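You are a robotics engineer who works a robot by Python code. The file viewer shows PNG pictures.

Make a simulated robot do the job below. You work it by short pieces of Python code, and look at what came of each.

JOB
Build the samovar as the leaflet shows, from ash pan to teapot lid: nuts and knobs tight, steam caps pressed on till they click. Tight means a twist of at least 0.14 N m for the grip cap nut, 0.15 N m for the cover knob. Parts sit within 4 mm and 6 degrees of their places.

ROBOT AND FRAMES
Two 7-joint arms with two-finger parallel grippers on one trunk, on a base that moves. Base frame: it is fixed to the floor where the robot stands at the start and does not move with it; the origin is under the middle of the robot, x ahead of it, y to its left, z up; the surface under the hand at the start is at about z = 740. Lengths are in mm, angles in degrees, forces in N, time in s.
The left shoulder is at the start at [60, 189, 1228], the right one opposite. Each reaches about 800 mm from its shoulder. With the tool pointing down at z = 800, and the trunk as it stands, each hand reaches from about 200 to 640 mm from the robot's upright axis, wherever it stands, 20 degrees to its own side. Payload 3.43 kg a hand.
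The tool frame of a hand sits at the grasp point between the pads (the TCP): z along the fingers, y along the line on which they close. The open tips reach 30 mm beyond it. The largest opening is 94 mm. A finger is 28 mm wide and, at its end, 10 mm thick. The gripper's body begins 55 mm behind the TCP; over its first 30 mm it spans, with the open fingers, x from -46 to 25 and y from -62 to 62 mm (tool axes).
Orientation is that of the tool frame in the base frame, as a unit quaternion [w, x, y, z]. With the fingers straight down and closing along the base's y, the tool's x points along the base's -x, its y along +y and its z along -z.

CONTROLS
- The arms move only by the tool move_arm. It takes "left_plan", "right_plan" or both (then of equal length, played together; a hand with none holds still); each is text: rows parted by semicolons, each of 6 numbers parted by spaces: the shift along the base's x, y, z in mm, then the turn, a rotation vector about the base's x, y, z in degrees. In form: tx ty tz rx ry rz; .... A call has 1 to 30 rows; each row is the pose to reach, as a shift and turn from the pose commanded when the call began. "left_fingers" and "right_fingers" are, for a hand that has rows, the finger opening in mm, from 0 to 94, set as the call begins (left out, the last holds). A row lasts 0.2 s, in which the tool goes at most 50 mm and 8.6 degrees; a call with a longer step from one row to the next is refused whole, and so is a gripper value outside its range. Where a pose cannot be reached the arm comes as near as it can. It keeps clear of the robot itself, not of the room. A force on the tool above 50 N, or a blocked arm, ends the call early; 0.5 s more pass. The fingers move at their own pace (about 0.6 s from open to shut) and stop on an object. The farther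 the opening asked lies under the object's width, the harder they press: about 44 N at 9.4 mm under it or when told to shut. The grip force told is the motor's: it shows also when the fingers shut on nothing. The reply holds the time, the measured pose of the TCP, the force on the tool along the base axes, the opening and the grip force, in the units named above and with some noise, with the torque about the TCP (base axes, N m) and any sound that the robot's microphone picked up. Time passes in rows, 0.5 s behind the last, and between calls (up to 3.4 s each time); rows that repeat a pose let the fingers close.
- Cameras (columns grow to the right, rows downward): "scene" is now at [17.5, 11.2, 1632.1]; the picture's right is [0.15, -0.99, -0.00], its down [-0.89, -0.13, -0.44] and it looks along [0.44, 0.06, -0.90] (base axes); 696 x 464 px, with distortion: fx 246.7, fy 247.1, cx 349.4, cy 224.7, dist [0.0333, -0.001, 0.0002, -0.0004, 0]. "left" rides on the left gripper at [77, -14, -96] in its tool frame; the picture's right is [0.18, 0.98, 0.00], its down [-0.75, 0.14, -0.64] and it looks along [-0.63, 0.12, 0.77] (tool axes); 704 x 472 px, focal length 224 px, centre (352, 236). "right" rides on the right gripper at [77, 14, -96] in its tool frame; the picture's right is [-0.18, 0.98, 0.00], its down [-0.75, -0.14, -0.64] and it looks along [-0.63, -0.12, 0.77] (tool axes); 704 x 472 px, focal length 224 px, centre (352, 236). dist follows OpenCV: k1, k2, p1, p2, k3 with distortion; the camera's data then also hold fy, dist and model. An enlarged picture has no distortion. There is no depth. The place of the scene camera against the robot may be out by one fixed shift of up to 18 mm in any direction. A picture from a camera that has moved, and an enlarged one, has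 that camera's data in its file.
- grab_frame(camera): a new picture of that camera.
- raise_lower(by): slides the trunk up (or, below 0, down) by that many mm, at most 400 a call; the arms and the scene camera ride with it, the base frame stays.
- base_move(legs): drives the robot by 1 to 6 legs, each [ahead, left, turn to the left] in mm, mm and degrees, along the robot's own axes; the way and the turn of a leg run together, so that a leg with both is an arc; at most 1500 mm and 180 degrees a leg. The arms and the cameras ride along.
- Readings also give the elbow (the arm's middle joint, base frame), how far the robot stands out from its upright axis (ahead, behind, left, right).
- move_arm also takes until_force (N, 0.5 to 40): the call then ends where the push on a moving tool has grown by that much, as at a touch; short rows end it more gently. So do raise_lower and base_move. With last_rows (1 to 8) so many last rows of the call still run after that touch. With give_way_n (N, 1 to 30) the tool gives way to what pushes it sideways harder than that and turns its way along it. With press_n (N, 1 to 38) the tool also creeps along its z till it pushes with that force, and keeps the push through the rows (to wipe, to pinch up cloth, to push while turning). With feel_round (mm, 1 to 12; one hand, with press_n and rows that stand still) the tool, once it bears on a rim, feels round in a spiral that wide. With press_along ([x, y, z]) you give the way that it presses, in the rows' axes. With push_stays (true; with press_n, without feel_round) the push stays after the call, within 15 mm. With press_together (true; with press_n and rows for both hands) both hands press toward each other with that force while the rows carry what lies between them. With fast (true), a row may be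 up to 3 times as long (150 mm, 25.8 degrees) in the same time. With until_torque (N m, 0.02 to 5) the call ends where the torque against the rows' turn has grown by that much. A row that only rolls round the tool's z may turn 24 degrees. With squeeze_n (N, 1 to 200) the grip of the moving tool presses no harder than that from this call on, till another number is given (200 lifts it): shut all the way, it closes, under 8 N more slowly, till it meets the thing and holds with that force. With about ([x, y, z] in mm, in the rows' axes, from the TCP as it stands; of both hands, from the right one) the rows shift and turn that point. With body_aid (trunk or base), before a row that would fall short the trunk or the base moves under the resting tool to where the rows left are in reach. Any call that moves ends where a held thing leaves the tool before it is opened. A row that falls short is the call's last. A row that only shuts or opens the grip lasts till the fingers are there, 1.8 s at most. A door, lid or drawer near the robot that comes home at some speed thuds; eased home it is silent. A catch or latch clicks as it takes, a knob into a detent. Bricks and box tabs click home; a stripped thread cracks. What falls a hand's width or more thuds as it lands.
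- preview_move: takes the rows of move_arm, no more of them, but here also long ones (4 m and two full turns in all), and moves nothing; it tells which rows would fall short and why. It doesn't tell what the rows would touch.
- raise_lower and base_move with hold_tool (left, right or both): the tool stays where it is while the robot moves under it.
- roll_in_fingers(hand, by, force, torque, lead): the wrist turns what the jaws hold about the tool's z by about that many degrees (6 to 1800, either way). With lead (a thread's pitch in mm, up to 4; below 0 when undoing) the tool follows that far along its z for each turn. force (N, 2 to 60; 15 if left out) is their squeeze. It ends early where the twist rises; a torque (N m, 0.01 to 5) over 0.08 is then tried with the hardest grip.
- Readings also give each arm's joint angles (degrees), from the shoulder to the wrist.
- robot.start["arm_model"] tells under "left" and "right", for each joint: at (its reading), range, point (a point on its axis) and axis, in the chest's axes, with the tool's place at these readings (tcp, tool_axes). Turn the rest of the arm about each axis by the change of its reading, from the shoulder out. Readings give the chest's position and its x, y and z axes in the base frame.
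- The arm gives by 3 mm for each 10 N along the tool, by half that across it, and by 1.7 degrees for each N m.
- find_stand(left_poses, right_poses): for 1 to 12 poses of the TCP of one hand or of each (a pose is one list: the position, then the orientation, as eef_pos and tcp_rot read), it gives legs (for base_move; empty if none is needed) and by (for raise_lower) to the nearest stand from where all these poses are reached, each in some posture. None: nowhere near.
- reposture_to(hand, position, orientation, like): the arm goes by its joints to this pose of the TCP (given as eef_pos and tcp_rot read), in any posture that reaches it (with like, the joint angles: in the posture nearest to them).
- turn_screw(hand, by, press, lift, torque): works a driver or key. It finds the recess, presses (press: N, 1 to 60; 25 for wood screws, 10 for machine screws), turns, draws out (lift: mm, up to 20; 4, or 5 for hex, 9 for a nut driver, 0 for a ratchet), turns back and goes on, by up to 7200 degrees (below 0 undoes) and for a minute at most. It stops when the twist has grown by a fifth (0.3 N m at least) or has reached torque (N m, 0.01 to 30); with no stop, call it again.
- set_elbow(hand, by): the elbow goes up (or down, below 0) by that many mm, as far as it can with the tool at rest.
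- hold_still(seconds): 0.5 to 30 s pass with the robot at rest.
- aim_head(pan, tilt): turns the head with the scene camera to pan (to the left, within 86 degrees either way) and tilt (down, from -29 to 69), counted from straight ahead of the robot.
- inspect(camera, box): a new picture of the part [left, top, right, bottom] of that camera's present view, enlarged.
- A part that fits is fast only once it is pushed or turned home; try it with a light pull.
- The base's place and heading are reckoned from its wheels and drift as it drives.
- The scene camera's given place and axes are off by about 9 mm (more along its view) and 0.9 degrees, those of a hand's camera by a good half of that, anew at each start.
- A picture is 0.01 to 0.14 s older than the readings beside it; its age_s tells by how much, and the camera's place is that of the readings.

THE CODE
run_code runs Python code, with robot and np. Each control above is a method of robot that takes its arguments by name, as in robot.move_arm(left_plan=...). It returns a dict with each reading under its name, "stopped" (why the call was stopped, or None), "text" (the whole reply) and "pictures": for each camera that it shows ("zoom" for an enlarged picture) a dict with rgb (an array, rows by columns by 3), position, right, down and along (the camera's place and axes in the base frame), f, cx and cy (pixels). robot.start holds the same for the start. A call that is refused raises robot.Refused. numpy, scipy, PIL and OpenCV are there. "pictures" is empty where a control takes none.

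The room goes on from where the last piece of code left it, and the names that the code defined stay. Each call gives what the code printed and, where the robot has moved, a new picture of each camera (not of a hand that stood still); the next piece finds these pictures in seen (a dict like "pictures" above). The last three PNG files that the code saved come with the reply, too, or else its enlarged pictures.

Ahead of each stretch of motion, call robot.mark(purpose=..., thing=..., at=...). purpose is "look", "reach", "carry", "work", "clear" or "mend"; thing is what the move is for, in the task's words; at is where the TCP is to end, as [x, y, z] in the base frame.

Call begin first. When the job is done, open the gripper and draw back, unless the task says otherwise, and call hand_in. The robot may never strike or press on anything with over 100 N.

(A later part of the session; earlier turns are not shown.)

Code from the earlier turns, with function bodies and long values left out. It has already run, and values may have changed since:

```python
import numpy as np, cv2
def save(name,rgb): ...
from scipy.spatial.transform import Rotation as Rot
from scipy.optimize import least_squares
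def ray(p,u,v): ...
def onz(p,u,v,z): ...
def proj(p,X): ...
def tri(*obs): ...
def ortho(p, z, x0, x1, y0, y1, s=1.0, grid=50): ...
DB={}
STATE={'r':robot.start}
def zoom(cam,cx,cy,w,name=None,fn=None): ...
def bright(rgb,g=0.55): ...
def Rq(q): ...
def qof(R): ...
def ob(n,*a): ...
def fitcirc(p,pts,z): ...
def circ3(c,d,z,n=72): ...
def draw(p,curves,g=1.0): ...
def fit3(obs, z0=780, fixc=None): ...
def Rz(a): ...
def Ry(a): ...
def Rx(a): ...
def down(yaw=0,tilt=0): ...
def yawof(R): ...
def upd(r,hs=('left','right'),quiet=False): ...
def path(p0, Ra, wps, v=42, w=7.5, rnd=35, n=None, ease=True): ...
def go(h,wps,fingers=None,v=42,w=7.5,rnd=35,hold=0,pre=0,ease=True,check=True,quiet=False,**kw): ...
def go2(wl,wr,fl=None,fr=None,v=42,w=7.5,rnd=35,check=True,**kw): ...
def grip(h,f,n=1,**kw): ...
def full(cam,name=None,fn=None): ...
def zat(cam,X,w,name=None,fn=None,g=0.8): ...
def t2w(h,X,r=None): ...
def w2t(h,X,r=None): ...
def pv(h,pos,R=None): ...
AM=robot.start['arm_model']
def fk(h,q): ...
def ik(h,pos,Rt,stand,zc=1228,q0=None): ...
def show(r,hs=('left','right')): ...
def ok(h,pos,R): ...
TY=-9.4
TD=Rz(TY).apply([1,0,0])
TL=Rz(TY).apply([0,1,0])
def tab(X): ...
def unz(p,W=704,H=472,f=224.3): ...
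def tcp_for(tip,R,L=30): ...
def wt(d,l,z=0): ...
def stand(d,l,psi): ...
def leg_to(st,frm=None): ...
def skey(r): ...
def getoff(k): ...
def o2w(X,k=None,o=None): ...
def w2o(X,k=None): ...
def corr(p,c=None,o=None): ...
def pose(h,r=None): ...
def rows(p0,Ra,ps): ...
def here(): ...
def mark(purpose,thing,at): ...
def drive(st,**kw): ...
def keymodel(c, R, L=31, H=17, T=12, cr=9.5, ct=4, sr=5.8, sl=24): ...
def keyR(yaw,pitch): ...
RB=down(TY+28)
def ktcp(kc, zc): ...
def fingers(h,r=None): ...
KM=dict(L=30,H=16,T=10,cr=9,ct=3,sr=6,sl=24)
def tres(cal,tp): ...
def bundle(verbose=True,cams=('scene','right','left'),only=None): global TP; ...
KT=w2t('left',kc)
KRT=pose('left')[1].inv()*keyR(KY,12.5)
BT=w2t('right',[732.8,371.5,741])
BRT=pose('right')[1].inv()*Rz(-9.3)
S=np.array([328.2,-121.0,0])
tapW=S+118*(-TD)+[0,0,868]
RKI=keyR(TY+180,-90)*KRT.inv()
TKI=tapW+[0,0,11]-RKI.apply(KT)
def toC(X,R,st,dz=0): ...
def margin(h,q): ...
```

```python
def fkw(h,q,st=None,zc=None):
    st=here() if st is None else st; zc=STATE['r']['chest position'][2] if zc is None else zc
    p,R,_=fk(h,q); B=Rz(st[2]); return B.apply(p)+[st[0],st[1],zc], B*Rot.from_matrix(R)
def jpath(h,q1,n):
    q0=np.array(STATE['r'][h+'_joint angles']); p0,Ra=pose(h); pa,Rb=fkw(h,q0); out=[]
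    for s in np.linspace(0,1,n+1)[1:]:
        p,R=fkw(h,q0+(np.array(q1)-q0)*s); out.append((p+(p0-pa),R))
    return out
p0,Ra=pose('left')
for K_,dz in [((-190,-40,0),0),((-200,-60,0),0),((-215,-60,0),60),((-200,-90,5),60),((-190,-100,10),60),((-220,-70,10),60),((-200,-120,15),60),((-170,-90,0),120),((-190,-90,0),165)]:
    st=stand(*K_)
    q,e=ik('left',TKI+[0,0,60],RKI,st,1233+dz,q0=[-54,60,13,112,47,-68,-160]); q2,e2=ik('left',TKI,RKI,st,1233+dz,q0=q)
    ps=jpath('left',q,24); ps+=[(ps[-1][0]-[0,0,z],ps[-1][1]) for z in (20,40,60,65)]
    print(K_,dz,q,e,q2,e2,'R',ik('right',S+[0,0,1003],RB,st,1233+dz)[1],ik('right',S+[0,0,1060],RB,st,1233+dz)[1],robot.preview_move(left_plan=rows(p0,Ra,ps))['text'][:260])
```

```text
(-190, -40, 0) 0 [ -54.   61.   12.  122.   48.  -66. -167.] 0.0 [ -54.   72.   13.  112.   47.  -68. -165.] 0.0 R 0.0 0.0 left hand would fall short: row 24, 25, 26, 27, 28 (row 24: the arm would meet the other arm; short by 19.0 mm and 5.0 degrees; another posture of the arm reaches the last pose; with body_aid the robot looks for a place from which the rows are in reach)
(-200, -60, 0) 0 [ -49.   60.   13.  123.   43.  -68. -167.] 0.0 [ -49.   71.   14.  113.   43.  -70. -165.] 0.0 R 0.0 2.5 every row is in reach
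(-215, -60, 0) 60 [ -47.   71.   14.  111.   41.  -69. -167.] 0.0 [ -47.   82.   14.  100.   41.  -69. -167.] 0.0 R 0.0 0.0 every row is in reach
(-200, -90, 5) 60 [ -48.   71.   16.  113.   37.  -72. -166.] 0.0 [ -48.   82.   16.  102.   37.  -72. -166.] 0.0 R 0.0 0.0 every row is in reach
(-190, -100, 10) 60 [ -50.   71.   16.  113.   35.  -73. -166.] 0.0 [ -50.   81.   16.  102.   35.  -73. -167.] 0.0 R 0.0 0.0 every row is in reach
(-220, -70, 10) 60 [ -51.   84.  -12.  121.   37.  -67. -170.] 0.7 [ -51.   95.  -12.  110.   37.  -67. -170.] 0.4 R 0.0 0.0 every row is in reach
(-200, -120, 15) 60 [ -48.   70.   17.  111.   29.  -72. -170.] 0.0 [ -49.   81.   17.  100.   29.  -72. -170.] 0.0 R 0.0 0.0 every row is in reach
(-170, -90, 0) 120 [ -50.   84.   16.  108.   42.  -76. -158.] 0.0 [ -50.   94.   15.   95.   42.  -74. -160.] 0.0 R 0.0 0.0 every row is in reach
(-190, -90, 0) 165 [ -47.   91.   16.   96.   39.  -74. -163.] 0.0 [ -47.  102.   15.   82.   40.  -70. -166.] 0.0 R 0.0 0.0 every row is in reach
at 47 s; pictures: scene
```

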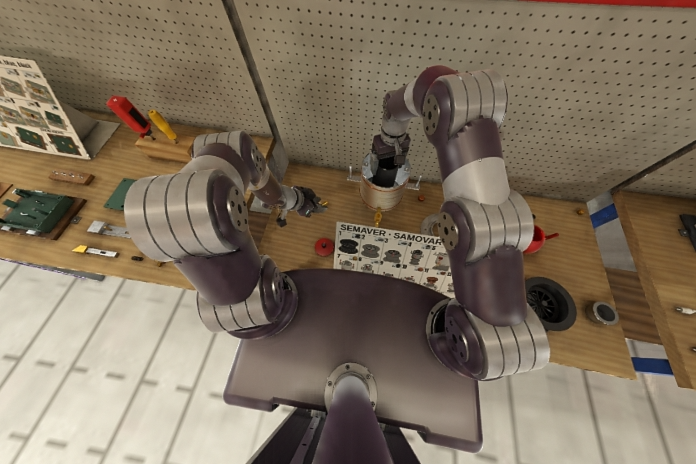

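```python
K_=stand(-172,-90,0)
r=upd(robot.raise_lower(by=165))
print('body foot',t2w('right',BT).round(1),'key',t2w('left',KT).round(1))
assert t2w('right',BT)[2]>990
r=drive(K_)
```

```text
t 50.4 stopped: None | robot [187.8, 477.0, -9.0] chest z 1398.2
left [ 644.7  605.  1046.6] yaw -55.2 z [ 0.336 -0.482 -0.809] F [0.1, -0.4, -1.5] T [0.04, -0.01, 0.01] open 32.6 grip 43.5 q [18.1, 21.8, 84.2, 60.1, 95.6, 32.3, -156.4]
right [ 717.8  370.8 1178.2] yaw 18.3 z [ 0.  0. -1.] F [0.5, 0.5, -10.5] T [-0.01, -0.08, 0.0] open 78.0 grip 43.6 q [-18.9, 57.8, -3.9, 79.9, 0.0, 46.0, -7.9]
body foot [717.4 370.5 997.7] key [ 647.6  600.  1019.2]
leg [-285.3, -588.7, -0.9]
t 54.2 stopped: None | robot [-188.4, -54.5, -10.5] chest z 1398.3
left [ 278.9   57.8 1047.3] yaw -56.8 z [ 0.322 -0.494 -0.808] F [-0.7, 0.5, 0.1] T [-0.01, 0.02, 0.0] open 32.6 grip 44.2 q [18.1, 21.7, 84.3, 60.2, 95.6, 32.4, -156.4]
right [ 344.6 -177.8 1180.1] yaw 16.6 z [-0.004 -0.003 -1.   ] F [0.1, -0.2, -10.5] T [-0.02, -0.09, 0.02] open 78.0 grip 44.2 q [-18.9, 57.8, -3.9, 79.8, -0.1, 46.2, -7.8]
here [-182.5  -58.4  -10. ]
at 54 s; pictures: scene, right, left
```

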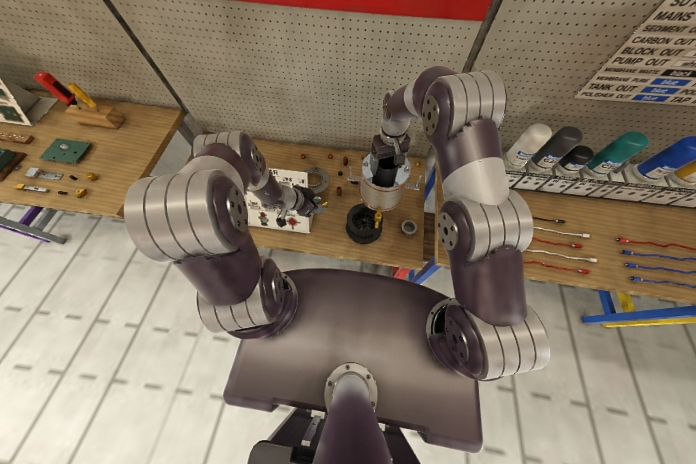

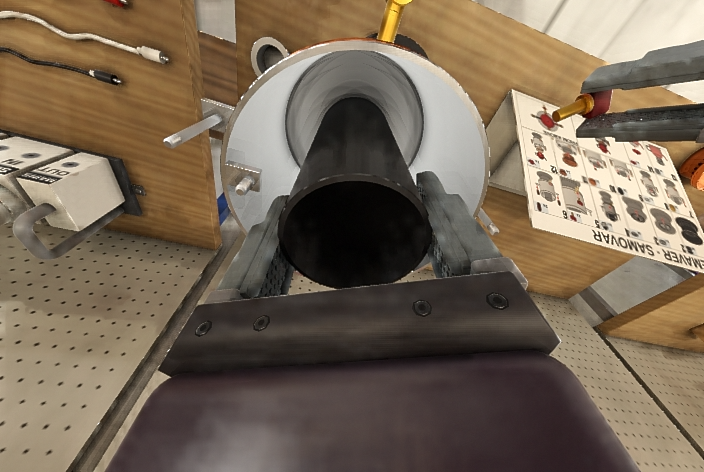

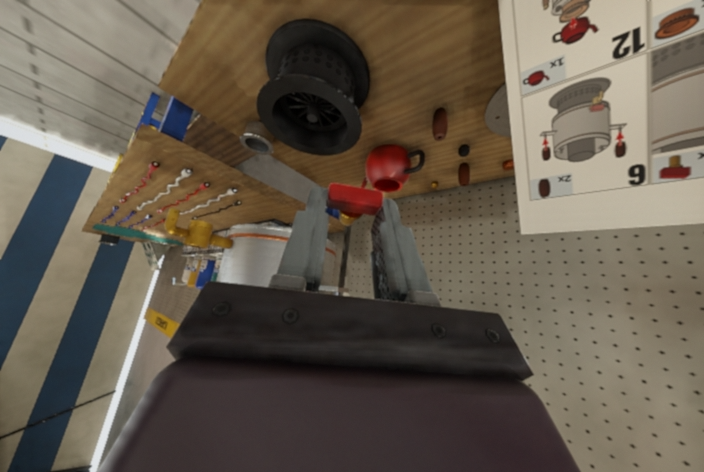

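```python
zoom('scene',330,175,75,'s3_far','a.png')
p=zoom('scene',388,240,110,'s3_base'); save('b.png',bright(p['rgb'],0.6))
p=zoom('left',305,100,180,'l17_base'); save('c.png',bright(p['rgb'],0.6))
```

```text
at 54 s; pictures: a.png, b.png, c.png
```

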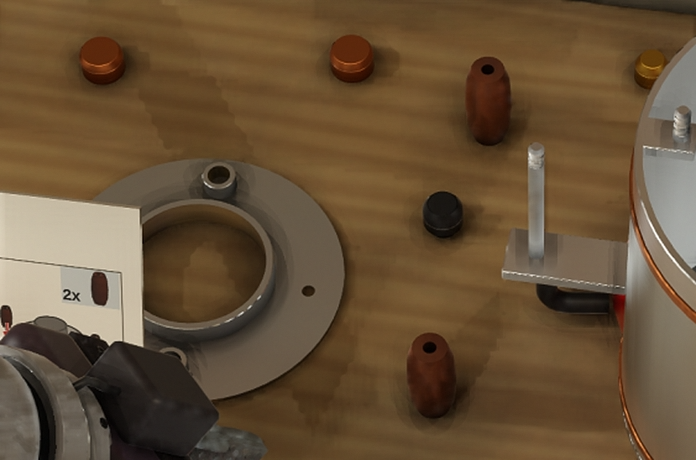

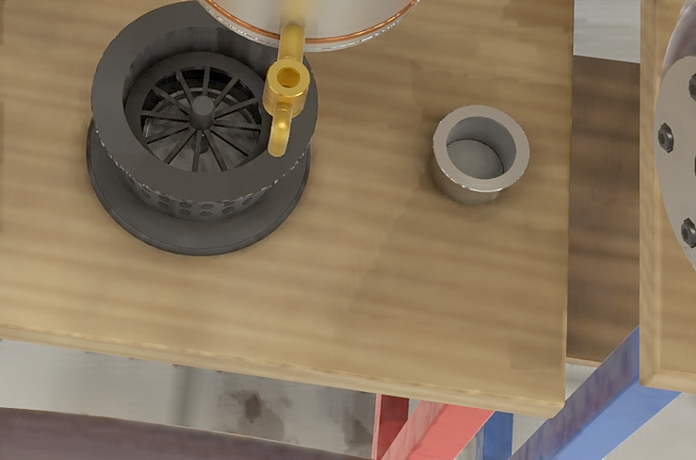

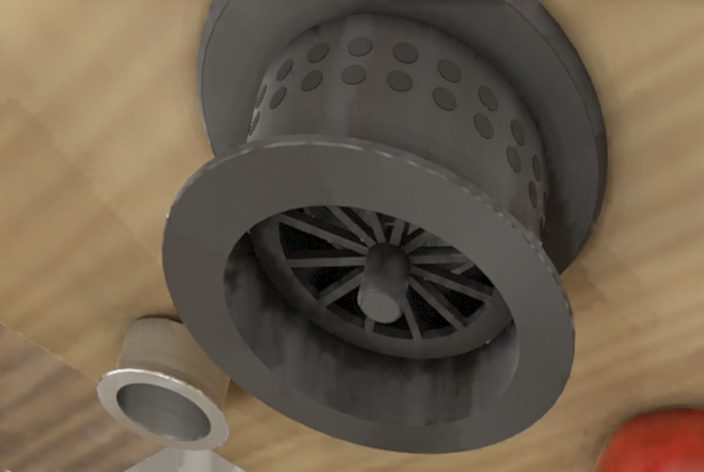

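```python
p=zoom('left',450,150,130,'l17_far'); save('a.png',bright(p['rgb'],0.8))
p=zoom('left',610,110,200); save('b.png',np.rot90(p['rgb'],2).copy())
p=zoom('right',600,110,120,'r17_key','c.png')
```

```text
at 54 s; pictures: a.png, b.png, c.png
```

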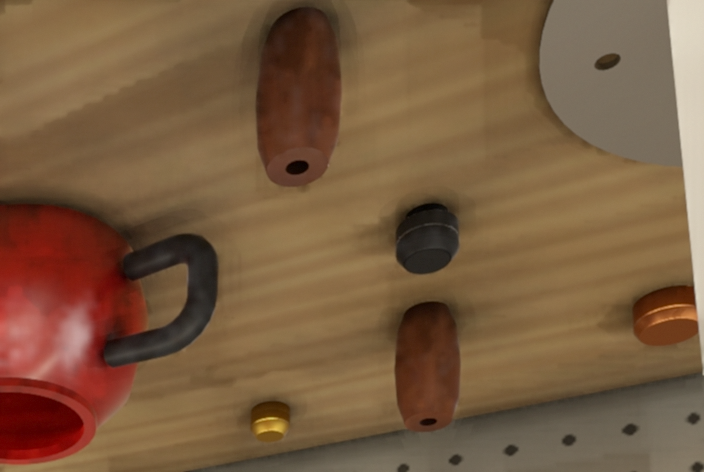

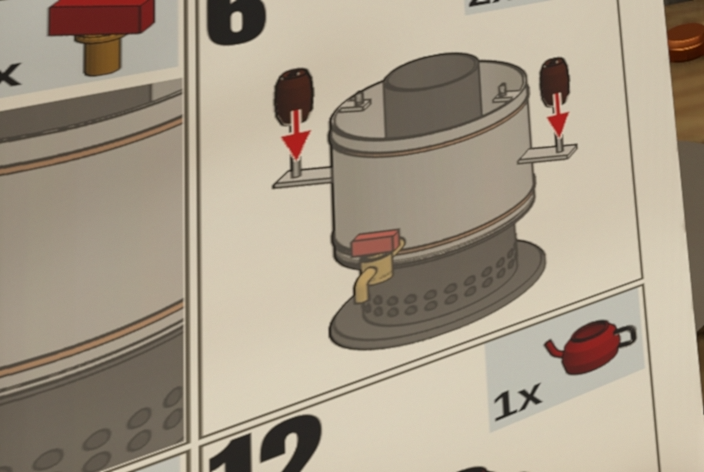

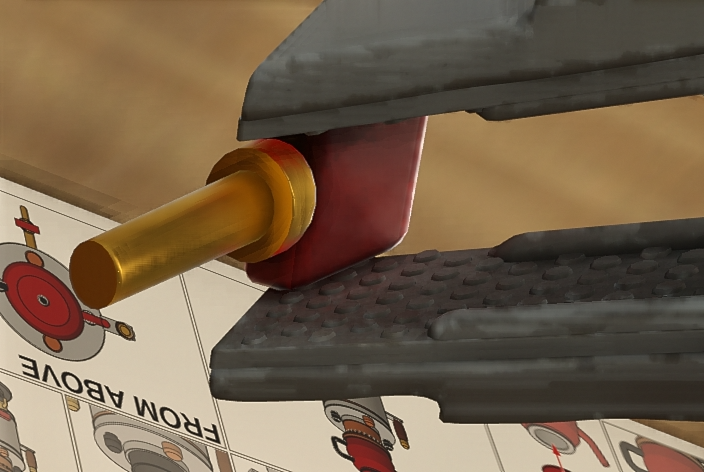

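```python
for n,uv in [('capL',(101,50)),('capR',(352,48)),('gripF',(488,69)),('nutL',(651,56)),('knobL',(443,203)),('gripN',(429,347)),('holeR',(307.5,290.5)),('nozF',(218.5,175))]: ob(n,'s3_far',uv)
for n,uv in [('gripN',(297,167)),('knobL',(427,261)),('gripF',(428.5,422)),('nutL',(269,435)),('holeR',(607.5,61))]: ob(n,'l17_far',uv)
ob('gratetop','s3_base',(203,106),'l17_base',(379,305),'r9_base',(357,256))
P=bundle(only=['gratetop','gripN','knobL'])
s3=corr(DB['s3_base']); l17=corr(DB['l17_base'])
a_=[(122,85),(200,173),(200,26),(150,152),(250,152),(150,45)]; b_=[(224,285),(345,205),(519,360),(420,423),(270,365),(470,262),(260,222),(480,413)]
print(fit3([(s3,a_),(l17,b_)],830),fitcirc(s3,a_,830),fitcirc(l17,b_,830))
o,d=ray(s3,420,402)
for dd in (215,230,250,270): t=(dd-o@TD)/(d@TD); print('leg inner edge',tab(o+t*d))
print('front right corner',tab(onz(s3,563,403,740)), tab(onz(s3,0,325,740)))
print('strainer',fit3([(s3,[(433,145),(529,152),(478,106),(482,190)]),(l17,[(97,390),(228,435),(130,370),(195,449)])],775))
print('here',np.round(here(),1))
```

```text
scene [-1.48  1.96  2.8  -0.74 -0.21 -0.13]
right [-1.45 -0.5   1.95 -0.12 -0.31 -0.15]
left [-1.15 -4.67 -4.7   0.17  0.39  0.01]
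tool pts [ 22.4 -64.2  39.7  21.8  12.3  29.8   0.8] res 1.54
{(187.8, 477.0, -9.0): [1.18, -0.57, 0.49], (-188.4, -54.5, -10.5): [7.22, -2.67, 0.99]}
{'gratetop': [327.3, -120.8, 816.1], 'gripN': [514.2, -6.3, 794.7], 'knobL': [633.5, -12.4, 761.0]}
rms 0.65 [(('nozF', 'l1_cover'), [2.2, 3.6]), (('knobL', 'l1_cover'), [-0.3, -2.1]), (('pinLb', 'l1_body'), [2.0, 1.2])]
(array([ 327. , -118.4,  831.1,  112.9]), 2.73) (array([ 327.7, -118.4]), np.float64(112.0), np.float64(2.29)) (array([ 327.4, -119.5]), np.float64(114.2), np.float64(1.46))
leg inner edge [ 215.  -267.5  598.7]
leg inner edge [ 230.  -275.7  549. ]
leg inner edge [ 250.  -286.6  482.7]
leg inner edge [ 270.  -297.5  416.5]
front right corner [ 186.2 -343.9  740. ] [185.4  58.1 740. ]
strainer (array([ 307.4, -325.1,  779.9,   68.9]), 1.16)
here [-181.2  -57.2   -9.5]
at 54 s; pictures: none, as the robot has not moved
```

```python
S=np.array([327.8,-121.0,0])
RBp=Rz(-9.3)*BRT.inv(); print(yawof(RBp),RBp.as_matrix()[:,2])
Tb=lambda z: S+[0,0,z]-RBp.apply(BT)
mark('carry','body',Tb(821))
r=go('right',[(Tb(905)+[2,-8,0],RBp),(Tb(845),RBp)],v=36)
print('foot',t2w('right',BT).round(1))
p=zoom('left',305,115,190,'l18_base'); save('a.png',bright(p['rgb'],0.6))
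p=zoom('scene',368,215,70,'s4_base'); save('b.png',bright(p['rgb'],0.7))
```

```text
18.328089977100053 [ 0.00164587  0.00229994 -0.999996  ]
t 56.0 stopped: None | robot [-188.4, -54.4, -10.5] chest z 1398.5
right [ 325.  -120.5 1024.7] yaw 18.5 z [ 0.006  0.003 -1.   ] F [-0.1, -0.2, -10.4] T [0.0, -0.04, 0.0] open 77.9 grip 44.6 q [-25.2, 75.4, 1.8, 70.2, 0.2, 32.0, -3.1]
   right joints allow a turn about the tool's z of: [170.0, -170.0]
foot [ 325.6 -120.3  844.2]
at 56 s; pictures: scene, right, a.png, b.png
```

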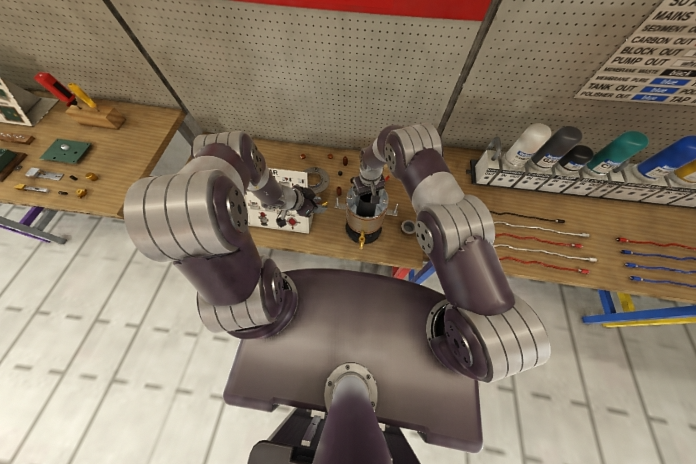

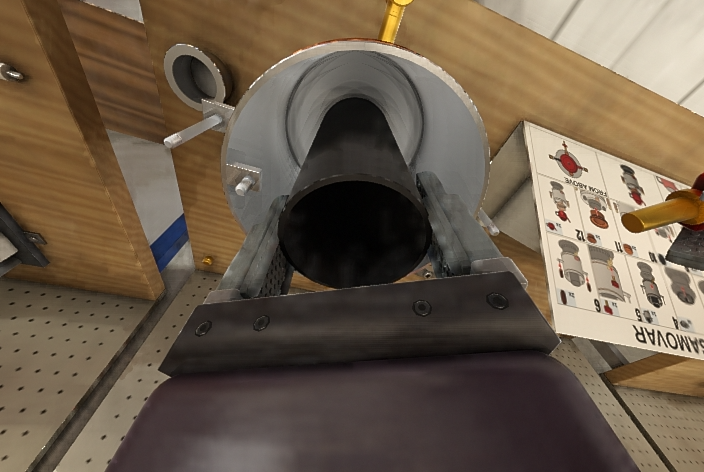

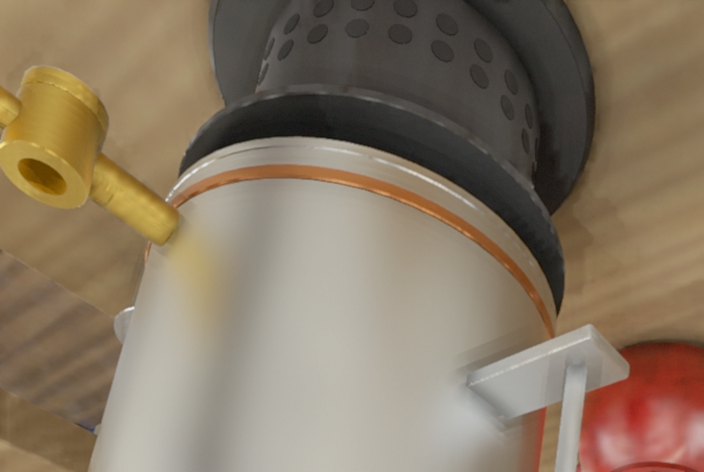

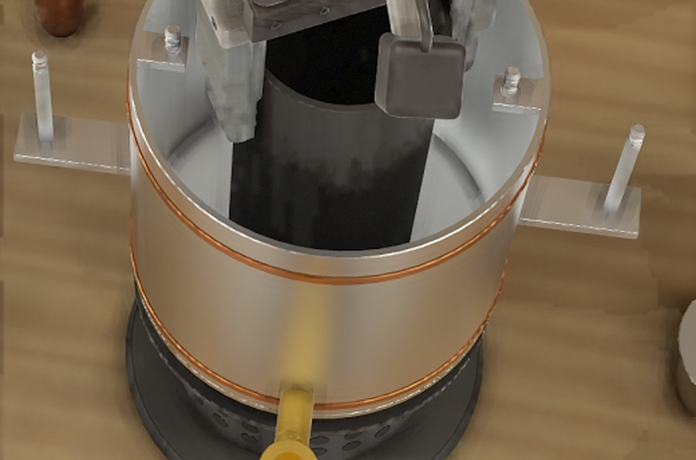

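```python
l18=corr(DB['l18_base']); f=t2w('right',BT)
be=[(182,160),(215,115),(270,92),(330,86),(400,100),(470,138),(530,195),(564,270)]
bb=[(172,190),(200,160),(250,141),(310,136),(380,150),(450,181),(510,232),(548,290)]
def fitd(p,pts,d,z0):
    def res(x): return [np.linalg.norm(onz(p,u,v,x[2])[:2]-x[:2])-d/2 for u,v in pts]
    Q=np.array([onz(p,u,v,z0)[:2] for u,v in pts]); c=fitcirc(p,pts,z0)[0]
    s=least_squares(res,[c[0],c[1],z0]); return s.x.round(1),round(float(np.abs(s.fun).max()),2)
print('base',fitcirc(l18,be,827),'body',fitcirc(l18,bb,f[2]+9))
save('a.png',draw(l18,[circ3(S,160,830,200),circ3(S,160,827,200),circ3(f,160,f[2]+10,200)],0.6))
s4=corr(DB['s4_base'])
print('pins',tri((s4,39,57),(corr(full('right')),493,230))[0].round(1),tri((s4,638,130),(corr(full('right')),169,143))[0].round(1), 'tap',tri((l18,42,177),(s4,293,465))[0].round(1))
```

```text
base (array([ 329.1, -120. ]), np.float64(158.9), np.float64(0.9)) body (array([ 324.1, -114.7]), np.float64(154.2), np.float64(0.79))
pins [345.2  -6.6 978.9] [ 306.8 -236.1  982.1] tap [ 210.7 -104.5  884.4]
at 56 s; pictures: a.png
```

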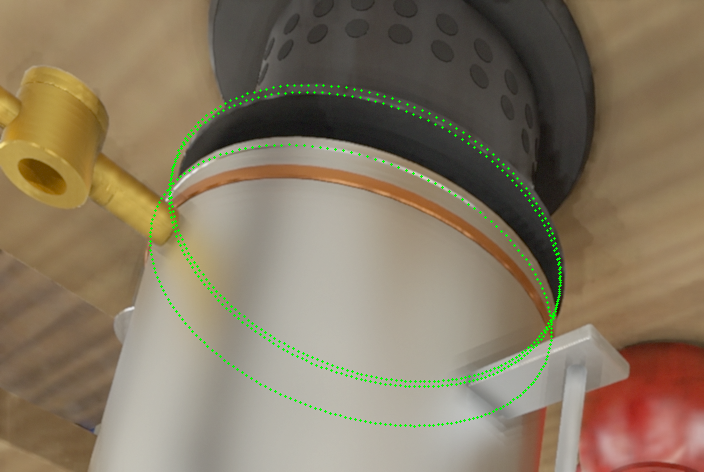

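```python
S=np.array([328.4,-120.9,0])
r=go('right',[(Tb(835),RBp)],v=6)
print('foot',t2w('right',BT).round(1))
r=go('right',[(Tb(814),RBp)],v=3,until_force=12,ease=False)
print('foot',t2w('right',BT).round(1))
p=zoom('left',305,105,190,'l19_base'); save('a.png',bright(p['rgb'],0.6))
```

```text
t 57.8 stopped: None | robot [-188.4, -54.4, -10.5] chest z 1398.5
right [ 329.5 -122.2 1017.4] yaw 18.0 z [ 0.004  0.003 -1.   ] F [0.0, -0.1, -9.8] T [-0.03, -0.03, 0.0] open 77.9 grip 43.6 q [-24.9, 77.6, 1.2, 67.6, 0.1, 33.2, -2.8]
   right joints allow a turn about the tool's z of: [170.0, -170.0]
foot [ 329.8 -122.   836.9]
t 59.4 stopped: stopped in row 5 (right hand): the force on the tool changed by as much as was asked; the commanded pose now lies on the row's line, as far along as the tool got | robot [-188.4, -54.4, -10.5] chest z 1398.4
right [ 331.3 -121.6 1012.1] yaw 18.2 z [ 0.005 -0.003 -1.   ] F [0.1, 0.2, -8.3] T [-0.11, -0.24, 0.04] open 77.9 grip 44.5 q [-25.0, 78.6, 1.2, 66.4, -0.3, 33.5, -2.6]
   right joints allow a turn about the tool's z of: [170.0, -170.0]
foot [ 331.8 -122.5  831.6]
at 59 s; pictures: scene, right, a.png
```

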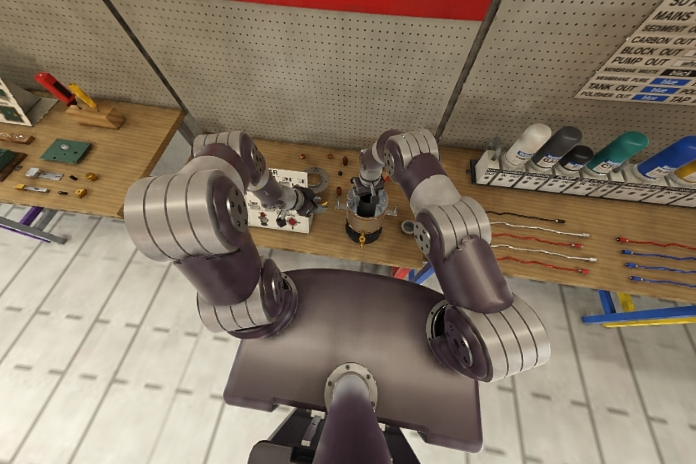

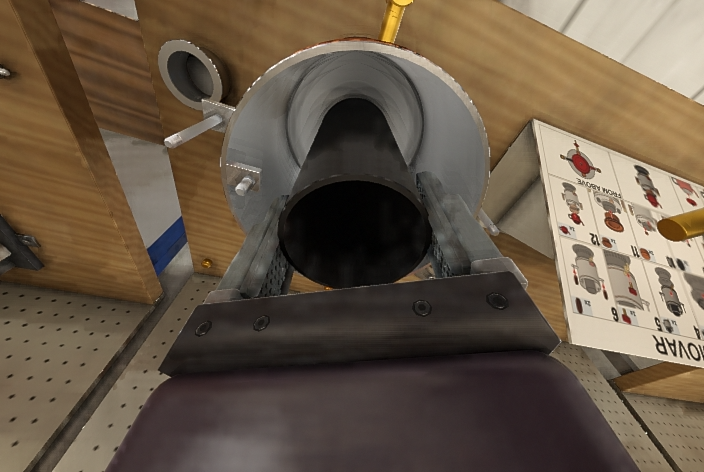

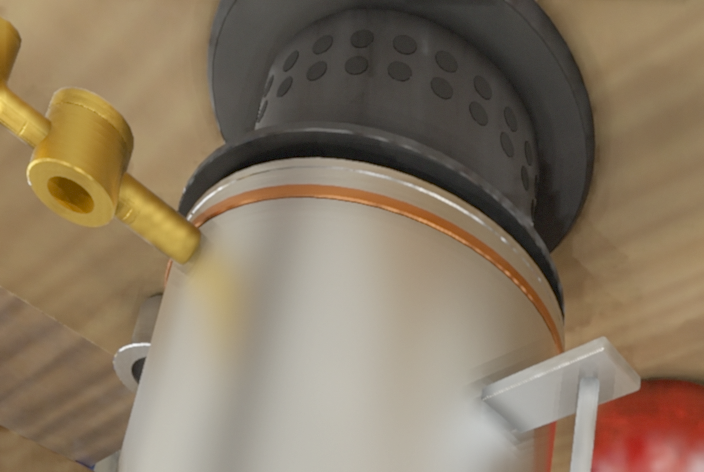

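```python
r=go('right',[(Tb(833),RBp)],hold=1)
print('foot',t2w('right',BT).round(1))
r=go('right',[(Tb(816),RBp)],v=3,until_force=12,ease=False)
print('foot',t2w('right',BT).round(1))
p=zoom('left',305,105,190,'l19_base'); save('a.png',bright(p['rgb'],0.6))
```

```text
t 60.2 stopped: None | robot [-188.4, -54.4, -10.5] chest z 1398.4
right [ 328.2 -121.6 1012.6] yaw 18.4 z [-0.005  0.005 -1.   ] F [1.1, 0.5, -10.9] T [-0.05, -0.05, 0.0] open 77.9 grip 43.5 q [-24.8, 78.1, 1.5, 67.1, 0.7, 33.4, -3.8]
   right joints allow a turn about the tool's z of: [170.0, -160.0]
foot [ 326.9 -121.   832.1]
t 61.9 stopped: stopped in row 6 (right hand): the force on the tool changed by as much as was asked; the commanded pose now lies on the row's line, as far along as the tool got | robot [-188.4, -54.4, -10.5] chest z 1398.4
right [ 329.7 -121.7 1004.7] yaw 18.4 z [ 0.  0. -1.] F [0.3, -0.2, -10.3] T [0.05, -0.07, 0.02] open 77.9 grip 44.2 q [-25.1, 79.5, 1.6, 65.8, 0.0, 33.0, -2.9]
   right joints allow a turn about the tool's z of: [170.0, -170.0]
foot [ 329.3 -122.   824.2]
at 62 s; pictures: scene, right, a.png
```

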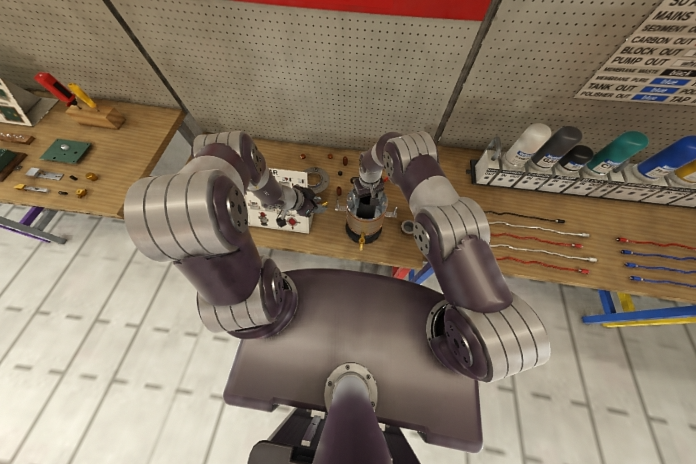

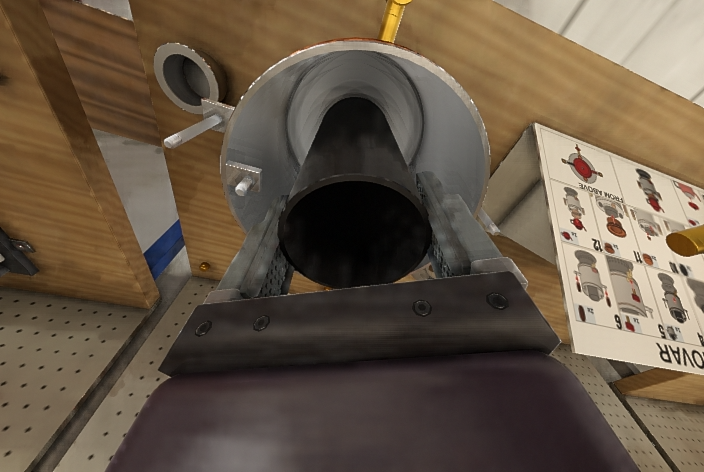

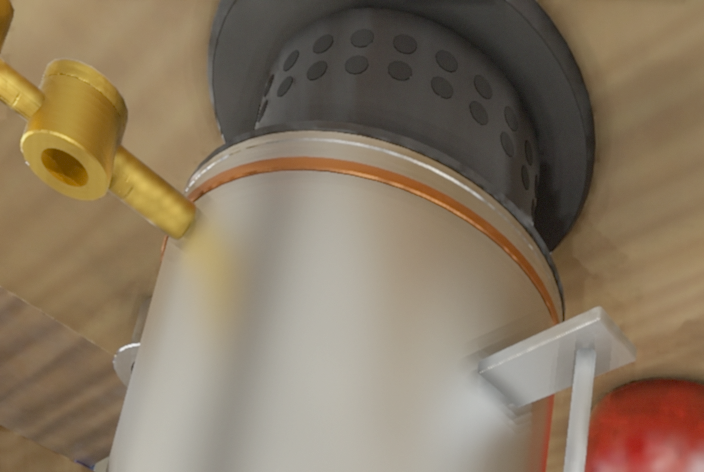

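```python
p0,Rr=pose('right'); mark('clear','body',wt(315,-245,1065))
r=go('right',[(p0+[0,0,68],RBp),(wt(315,-245,1065),RBp)],fingers=94,pre=1,rnd=22)
zat('right',S+[-60,0,930],300,'r20_body','a.png')
zoom('scene',365,215,75,'s5_body','b.png')
zoom('left',245,85,80,'l20_tap','c.png')
```

```text
t 64.4 stopped: None | robot [-188.4, -54.4, -10.5] chest z 1398.0
right [ 265.3 -291.8 1062.8] yaw 18.4 z [ 0.004  0.013 -1.   ] F [-0.2, -0.4, 0.4] T [-0.02, 0.02, -0.02] open 93.6 grip 0.0 q [-3.9, 56.7, 11.5, 92.0, 1.9, 19.5, -26.0]
   right joints allow a turn about the tool's z of: [200.0, -140.0]
at 64 s; pictures: scene, right, a.png, b.png, c.png
```

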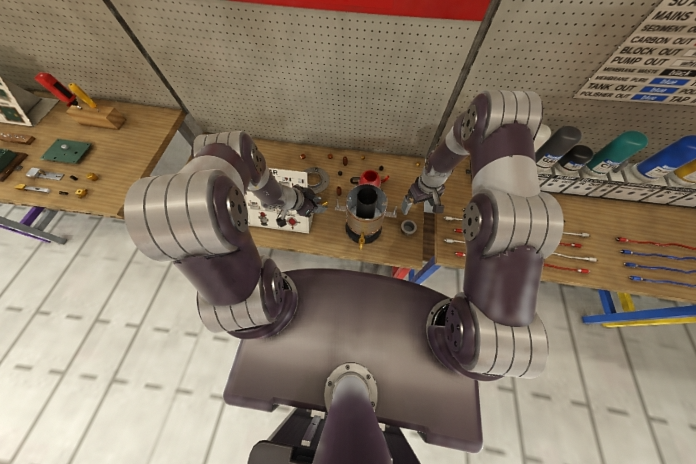

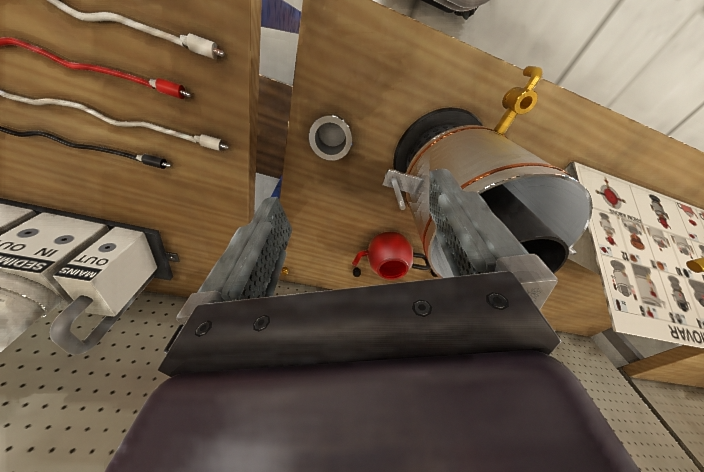

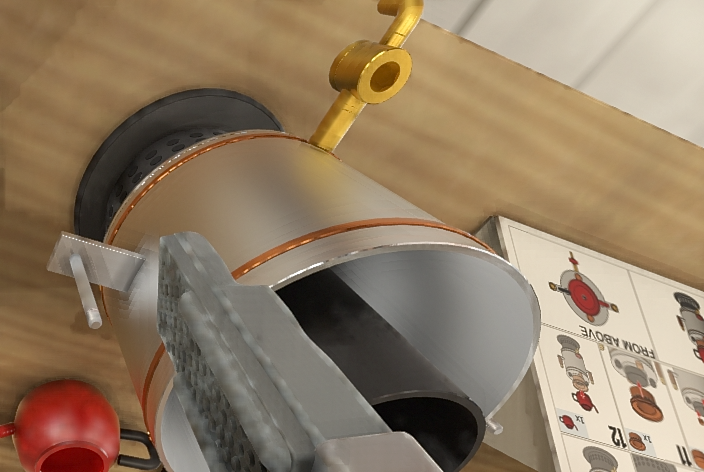

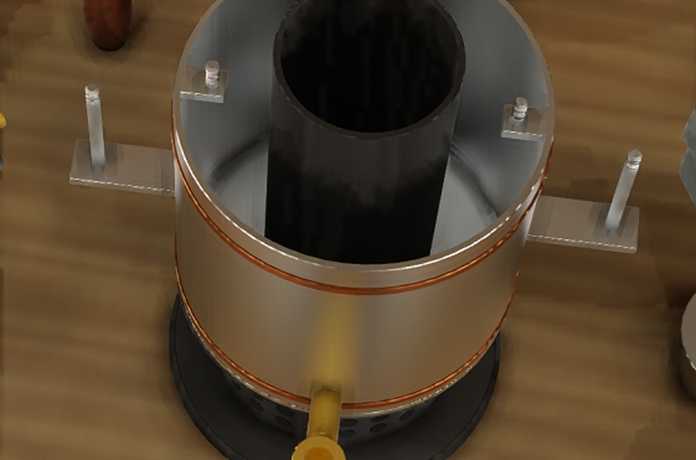

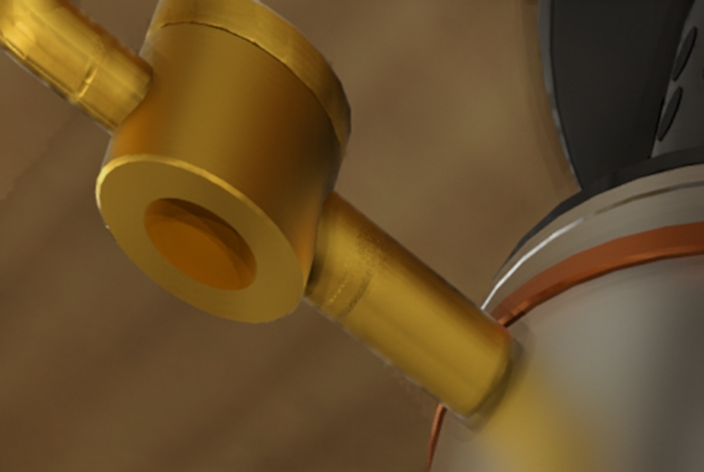

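```python
zoom('right',520,100,90,'r20_tap'); zoom('scene',362,238,40,'s5_tap')
r20=corr(DB['r20_body']); s5=corr(DB['s5_body']); l20=corr(DB['l20_tap'])
tapW,e=tri((r20,385,77),(l20,201,243.5),(s5,319,455)); print('tap',tapW.round(1),e, fitcirc(l20,[(145,220),(257,268),(170,198),(230,289)],tapW[2]))
pinR,e=tri((r20,95,322),(s5,635,155)); pinL,e2=tri((r20,494,429),(s5,92,89)); print('pins',pinR.round(1),e,pinL.round(1),e2,'mid',((pinR+pinL)/2).round(1),'yaw',np.degrees(np.arctan2(*(pinL-pinR)[[1,0]]))-90)
def keyin(h,r=None):
    p,R=pose(h,r); return keymodel(p+R.apply(KT),R*KRT,**KM)
q=corr(DB['r17_key']); a=draw(q,keyin('left',q['read'])+fingers('left',q['read']),0.8)
q=corr(DB['l16_key']); b=draw(q,keyin('left',q['read']),0.8)
save('a.png',np.vstack([a,b]))
def handpts(p,R,op=33):
    pts=[[x,y,z] for x in (-14,14) for y in (-op/2-12,op/2+12) for z in (30,0,-30)]+[[x,y,z] for x in (-46,25) for y in (-64,0,64) for z in (-55,-90,-125)]+[[x,y,z] for x in (60,100) for y in (-35,35) for z in (-75,-120)]+[[x,y,z] for x in (-50,50) for y in (-55,55) for z in (-160,-205,-250)]
    return p+R.apply(pts)
def clear_sam(X,top=1016):
    rr=np.linalg.norm(X[:,:2]-S[:2],axis=1); d1=np.hypot(np.maximum(rr-82,0),np.maximum(X[:,2]-top,0))
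    ds=[d1]+[np.hypot(np.maximum(np.linalg.norm(X[:,:2]-pp[:2],axis=1)-20,0),np.maximum(X[:,2]-pp[2],0)) for pp in (pinL,pinR)]
    T=np.c_[X@TD,X@TL,X[:,2]]; zl=np.clip((T[:,0]-245)/(455-245),0,1)*225+740
    dl=np.sqrt(np.maximum(175-T[:,1],0)**2+(np.maximum(T[:,2]-zl,0)*0.68)**2+np.maximum(T[:,0]-470,0)**2+np.maximum(240-T[:,0],0)**2)
    return round(float(np.min(ds))),round(float(dl.min()))
RKI=keyR(TY+180,-90)*KRT.inv(); stemT=KT+KRT.apply([0,0,35]); print('stem tip in tool',stemT.round(1))
Tk=lambda dz: tapW+[0,0,dz]-RKI.apply(stemT)
q1,e=ik('left',Tk(35),RKI,here(),1398,q0=[-50,84,16,108,42,-76,-158]); print(q1,e)
for p,R in jpath('left',q1,12): print(tab(p),R.as_matrix()[:,2].round(2),clear_sam(np.vstack([handpts(p,R),p+R.apply(stemT)])))
```

```text
tap [ 212.3 -103.   867.5] [0.2, 0.9, 1.1] (array([ 211.7, -102.2]), np.float64(12.9), np.float64(0.0))
pins [ 309.8 -236.9  961.8] [0.6, 0.6] [347.2  -7.5 961.4] [0.7, 0.7] mid [ 328.5 -122.2  961.6] yaw -9.274092980000248
stem tip in tool [-17.9  -0.5  44.7]
[ -51.   92.   15.   98.   43.  -74. -160.] 0.0
[ 242.2   93.  1017.5] [ 0.2  -0.39 -0.9 ] (65, 165)
[221.8  86.5 992.1] [ 0.1  -0.26 -0.96] (72, 165)
[205.6  85.  972.2] [ 0.05 -0.11 -0.99] (66, 155)
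[195.4  86.  957.4] [ 0.04  0.04 -1.  ] (55, 148)
[191.7  86.6 947.2] [ 0.09  0.18 -0.98] (48, 144)
[194.   84.  940.6] [ 0.18  0.28 -0.94] (46, 144)
[200.5  75.9 937. ] [ 0.3   0.34 -0.89] (49, 144)
[208.9  60.7 935.6] [ 0.44  0.35 -0.83] (40, 146)
[216.2  37.8 935.6] [ 0.58  0.3  -0.76] (29, 158)
[219.4   7.8 936.7] [ 0.7   0.19 -0.69] (22, 178)
[216.  -27.7 938.5] [ 0.79  0.05 -0.62] (10, 207)
[203.9 -66.2 941. ] [ 0.83 -0.13 -0.55] (29, 244)
at 64 s; pictures: a.png
```

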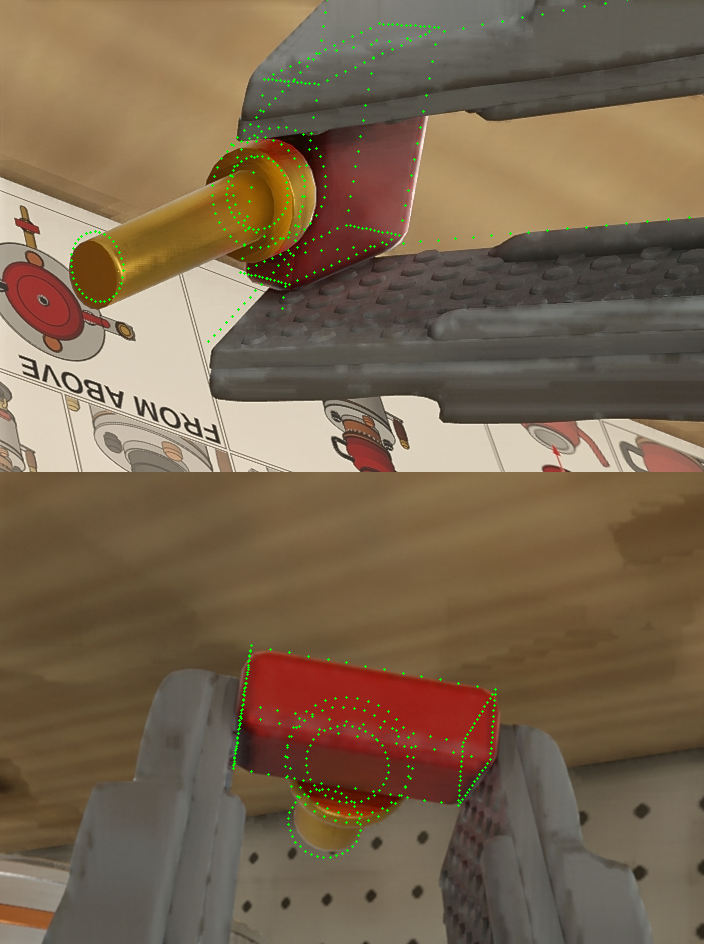

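```python
S=np.array([328.5,-122.0,0]); tapW=np.array([212.1,-102.8,868.])
def jpath2(h,q1,n,end=None,bump=None):
    q0=np.array(STATE['r'][h+'_joint angles']); p0,Ra=pose(h); pa,Rb=fkw(h,q0); pe,Re=fkw(h,q1); out=[]
    sp=np.ones(n); sp[0]=.5; sp[-1]=.3; sp[-2]=.7; ss=np.cumsum(sp)/sp.sum()
    for s in ss:
        p,R=fkw(h,q0+(np.array(q1)-q0)*s); p=p+(p0-pa)*(1-s); R=Rot.from_rotvec((Ra*Rb.inv()).as_rotvec()*(1-s))*R
        if end is not None: p=p+(end[0]-pe)*s; R=Rot.from_rotvec((end[1]*Re.inv()).as_rotvec()*s)*R
        if bump is not None: p=p+bump(s)
        out.append((p,R))
    return out
def steps(p0,Ra,ps):
    L=[(p0,Ra)]+ps; return max(np.linalg.norm(L[i+1][0]-L[i][0]) for i in range(len(ps))),max(np.degrees((L[i+1][1]*L[i][1].inv()).magnitude()) for i in range(len(ps)))
def play(h,ps,fingers=None,**kw):
    p0,Ra=pose(h); a={h+'_plan':rows(p0,Ra,ps)}
    t=robot.preview_move(**a)['text']
    if 'every row is in reach' not in t: raise RuntimeError(t)
    if fingers is not None: a[h+'_fingers']=fingers
    return upd(robot.move_arm(**a,**kw),(h,))
Tk=lambda dz: tapW+[0,0,dz]-RKI.apply(stemT)
q1,e=ik('left',Tk(22),RKI,here(),1398,q0=[-50,84,16,108,42,-76,-158])
ps=jpath2('left',q1,26,(Tk(22),RKI),lambda s:-26*TD*np.sin(np.pi*s**3)+np.array([0,0,12])*np.sin(np.pi*s**3))
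print(steps(*pose('left'),ps),min(clear_sam(np.vstack([handpts(p,R),p+R.apply(stemT)]))[0] for p,R in ps))
mark('carry','tap key',Tk(-24))
r=play('left',ps)
print('stem tip',t2w('left',stemT).round(1))
p=corr(zat('right',tapW+[0,0,20],130,'r21_tap')); save('a.png',draw(p,keyin('left')+[circ3(tapW,13,868,30)],0.8))
p=corr(zat('left',tapW+[0,0,20],130,'l21_tap')); save('b.png',draw(p,keyin('left')+[circ3(tapW,13,868,30),circ3(tapW,24,868,50)],0.8))
```

```text
(np.float64(19.863124776753292), np.float64(6.68074322301442)) 30
Traceback (most recent call last):
  File "code68", line 25, in <module>
    r=play('left',ps)
  File "code68", line 17, in play
    if 'every row is in reach' not in t: raise RuntimeError(t)
                                         ^^^^^^^^^^^^^^^^^^^^^
RuntimeError: left hand would fall short: row 26 (row 26: the arm would meet the robot's body; short by 5.0 mm and 2.0 degrees; the last pose is in reach with the trunk moved by -50.0 mm; with body_aid the robot looks for a place from which the rows are in reach)
at 64 s; pictures: scene
```

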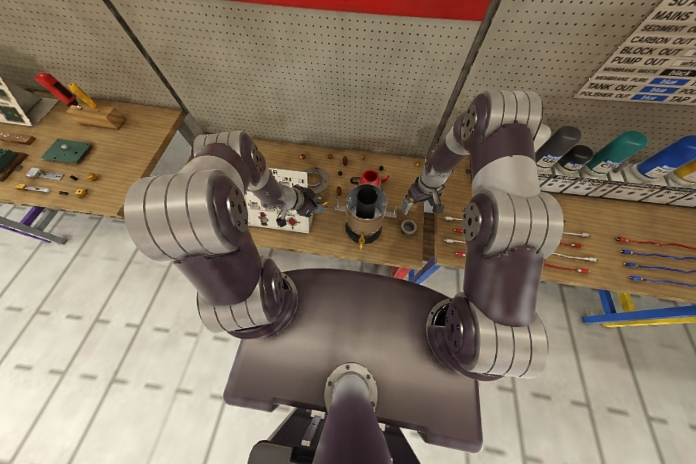

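```python
p0,Ra=pose('left')
for dz in (60,100,165):
    up=np.array([0,0,dz])
    q1,e=ik('left',Tk(22)+up,RKI,here(),1398,q0=[-50,84,16,108,42,-76,-158])
    ps=jpath2('left',q1,26,(Tk(22)+up,RKI),lambda s:-26*TD*np.sin(np.pi*s**3)+np.array([0,0,12])*np.sin(np.pi*s**3))
    ps+=[(Tk(0)+up-4*TD,RKI),(Tk(-15)+up+4*TL,RKI),(Tk(-30)+up-4*TD,RKI),(Tk(-25)+up-20*TD+[0,0,30],RKI)]
    print(dz,q1,robot.preview_move(left_plan=rows(p0,Ra,ps))['text'][:200])
```

```text
60 [ -51.   83.   16.  108.   43.  -75. -159.] left hand would fall short: row 29 (row 29: the arm would meet the robot's body; short by 8.0 mm and 0.0 degrees; the last pose is in reach with the trunk moved by -250.0 mm; with body_aid the robot l
100 [ -51.   76.   16.  116.   43.  -76. -158.] left hand would fall short: row 30 (row 30: the arm would meet the robot's body; short by 17.0 mm and 0.0 degrees; the last pose is in reach with the trunk moved by -250.0 mm; with body_aid the robot 
165 [ -51.   64.   15.  127.   43.  -75. -159.] left hand would fall short: row 24, 25, 26, 27, 28, 29, 30 (row 24: the arm would meet the robot's body; short by 13.0 mm and 4.0 degrees; the last pose is in reach with the trunk moved by -150.0 mm;
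at 64 s; pictures: scene
```

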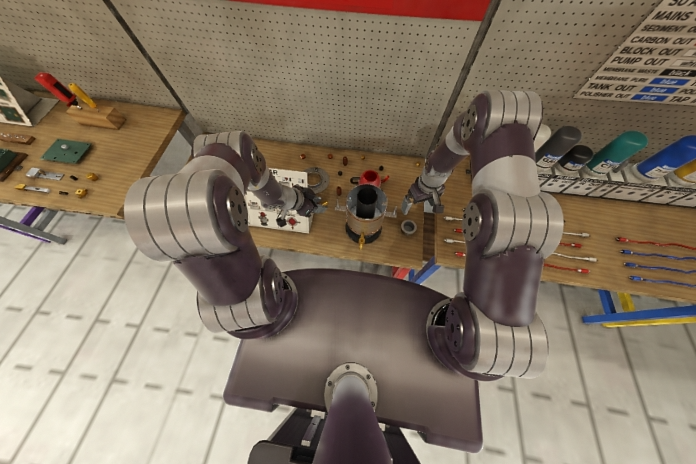

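```python
for dx,dz in ((30,0),(45,0),(35,80),(45,165)):
    up=np.array([0,0,dz])+dx*TD
    q1,e=ik('left',Tk(22)+up,RKI,here(),1398,q0=[-50,84,16,108,42,-76,-158]); q2,e2=ik('left',Tk(-25)+up,RKI,here(),1398,q0=q1)
    ps=jpath2('left',q1,25,(Tk(22)+up,RKI),lambda s:-26*TD*np.sin(np.pi*s**3)+np.array([0,0,12])*np.sin(np.pi*s**3))
    ps+=[(Tk(0)+up-6*TD,RKI),(Tk(-15)+up+6*TL+6*TD,RKI),(Tk(-35)+up-6*TD,RKI),(Tk(-25)+up-20*TD+[0,0,30],RKI),(Tk(-25)+up-25*TD+[0,0,70],RKI)]
    print(dx,dz,q1,q2,robot.preview_move(left_plan=rows(p0,Ra,ps))['text'][:200])
```

```text
30 0 [ -46.   93.   15.   91.   39.  -72. -165.] [ -46.  102.   14.   80.   40.  -69. -167.] every row is in reach
45 0 [ -43.   93.   15.   90.   38.  -70. -167.] [ -43.  102.   14.   78.   39.  -68. -169.] every row is in reach
35 80 [ -45.   78.   16.  108.   38.  -73. -164.] [ -45.   87.   16.   98.   38.  -73. -165.] every row is in reach
45 165 [ -43.   62.   15.  121.   37.  -71. -166.] [ -43.   71.   16.  113.   37.  -72. -165.] every row is in reach
at 64 s; pictures: scene
```

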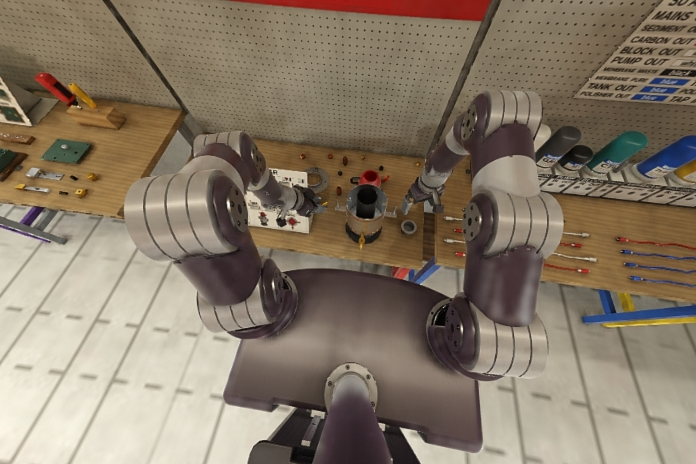

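```python
ob('tap2','r20_body',(385,77),'l20_tap',(201,243.5),'s5_body',(319,455)); ob('pinR2','r20_body',(95,322),'s5_body',(635,155)); ob('pinL2','r20_body',(494,429),'s5_body',(92,89))
r=upd(robot.base_move(legs=[[-30,0,0]])); print(np.round(here(),1))
q1,e=ik('left',Tk(22),RKI,here(),1398,q0=[-50,84,16,108,42,-76,-158])
ps=jpath2('left',q1,25,(Tk(22),RKI),lambda s:-18*TD*np.sin(np.pi*s**3)+np.array([0,0,12])*np.sin(np.pi*s**3))
cl=min(clear_sam(np.vstack([handpts(p,R),p+R.apply(stemT)]))[0] for p,R in ps); print(steps(*pose('left'),ps),cl); assert cl>20
r=play('left',ps)
print('stem tip',t2w('left',stemT).round(1))
p=corr(zat('right',tapW+[0,0,20],130,'r21_tap')); save('a.png',draw(p,keyin('left')+[circ3(tapW,13,868,30)],0.8))
p=corr(zat('left',tapW+[0,0,20],130,'l21_tap')); save('b.png',draw(p,keyin('left')+[circ3(tapW,13,868,30),circ3(tapW,24,868,50)],0.8))
```

```text
t 65.9 stopped: None | robot [-214.5, -46.3, -10.6] chest z 1399.4
left [ 245.5   66.3 1047.7] yaw -56.4 z [ 0.327 -0.49  -0.808] F [0.1, 0.6, -0.2] T [-0.01, -0.01, 0.0] open 32.6 grip 44.0 q [18.0, 21.9, 84.1, 60.1, 95.5, 32.3, -156.2]
right [ 234.1 -288.6 1066.2] yaw 18.2 z [ 0.006  0.011 -1.   ] F [0.6, -0.2, 0.2] T [0.03, 0.0, 0.01] open 93.6 grip 0.0 q [-3.9, 56.6, 11.5, 92.1, 1.7, 19.5, -25.7]
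[-207.4  -49.4   -9.6]
(np.float64(19.95405959377963), np.float64(6.904759590517794)) 28
t 71.9 stopped: None | robot [-214.3, -46.4, -10.6] chest z 1400.7
left [185.9 -98.4 929.4] yaw 171.1 z [ 0.828 -0.133 -0.545] F [0.1, 0.0, 0.1] T [-0.03, -0.01, -0.02] open 32.6 grip 43.9 q [-45.7, 76.8, 51.0, 64.5, 41.6, -65.9, -169.9]
   left joints allow a turn about the tool's z of: [0.0, -120.0]
stem tip [ 213.3 -102.4  890. ]
at 72 s; pictures: scene, right, left, a.png, b.png
```

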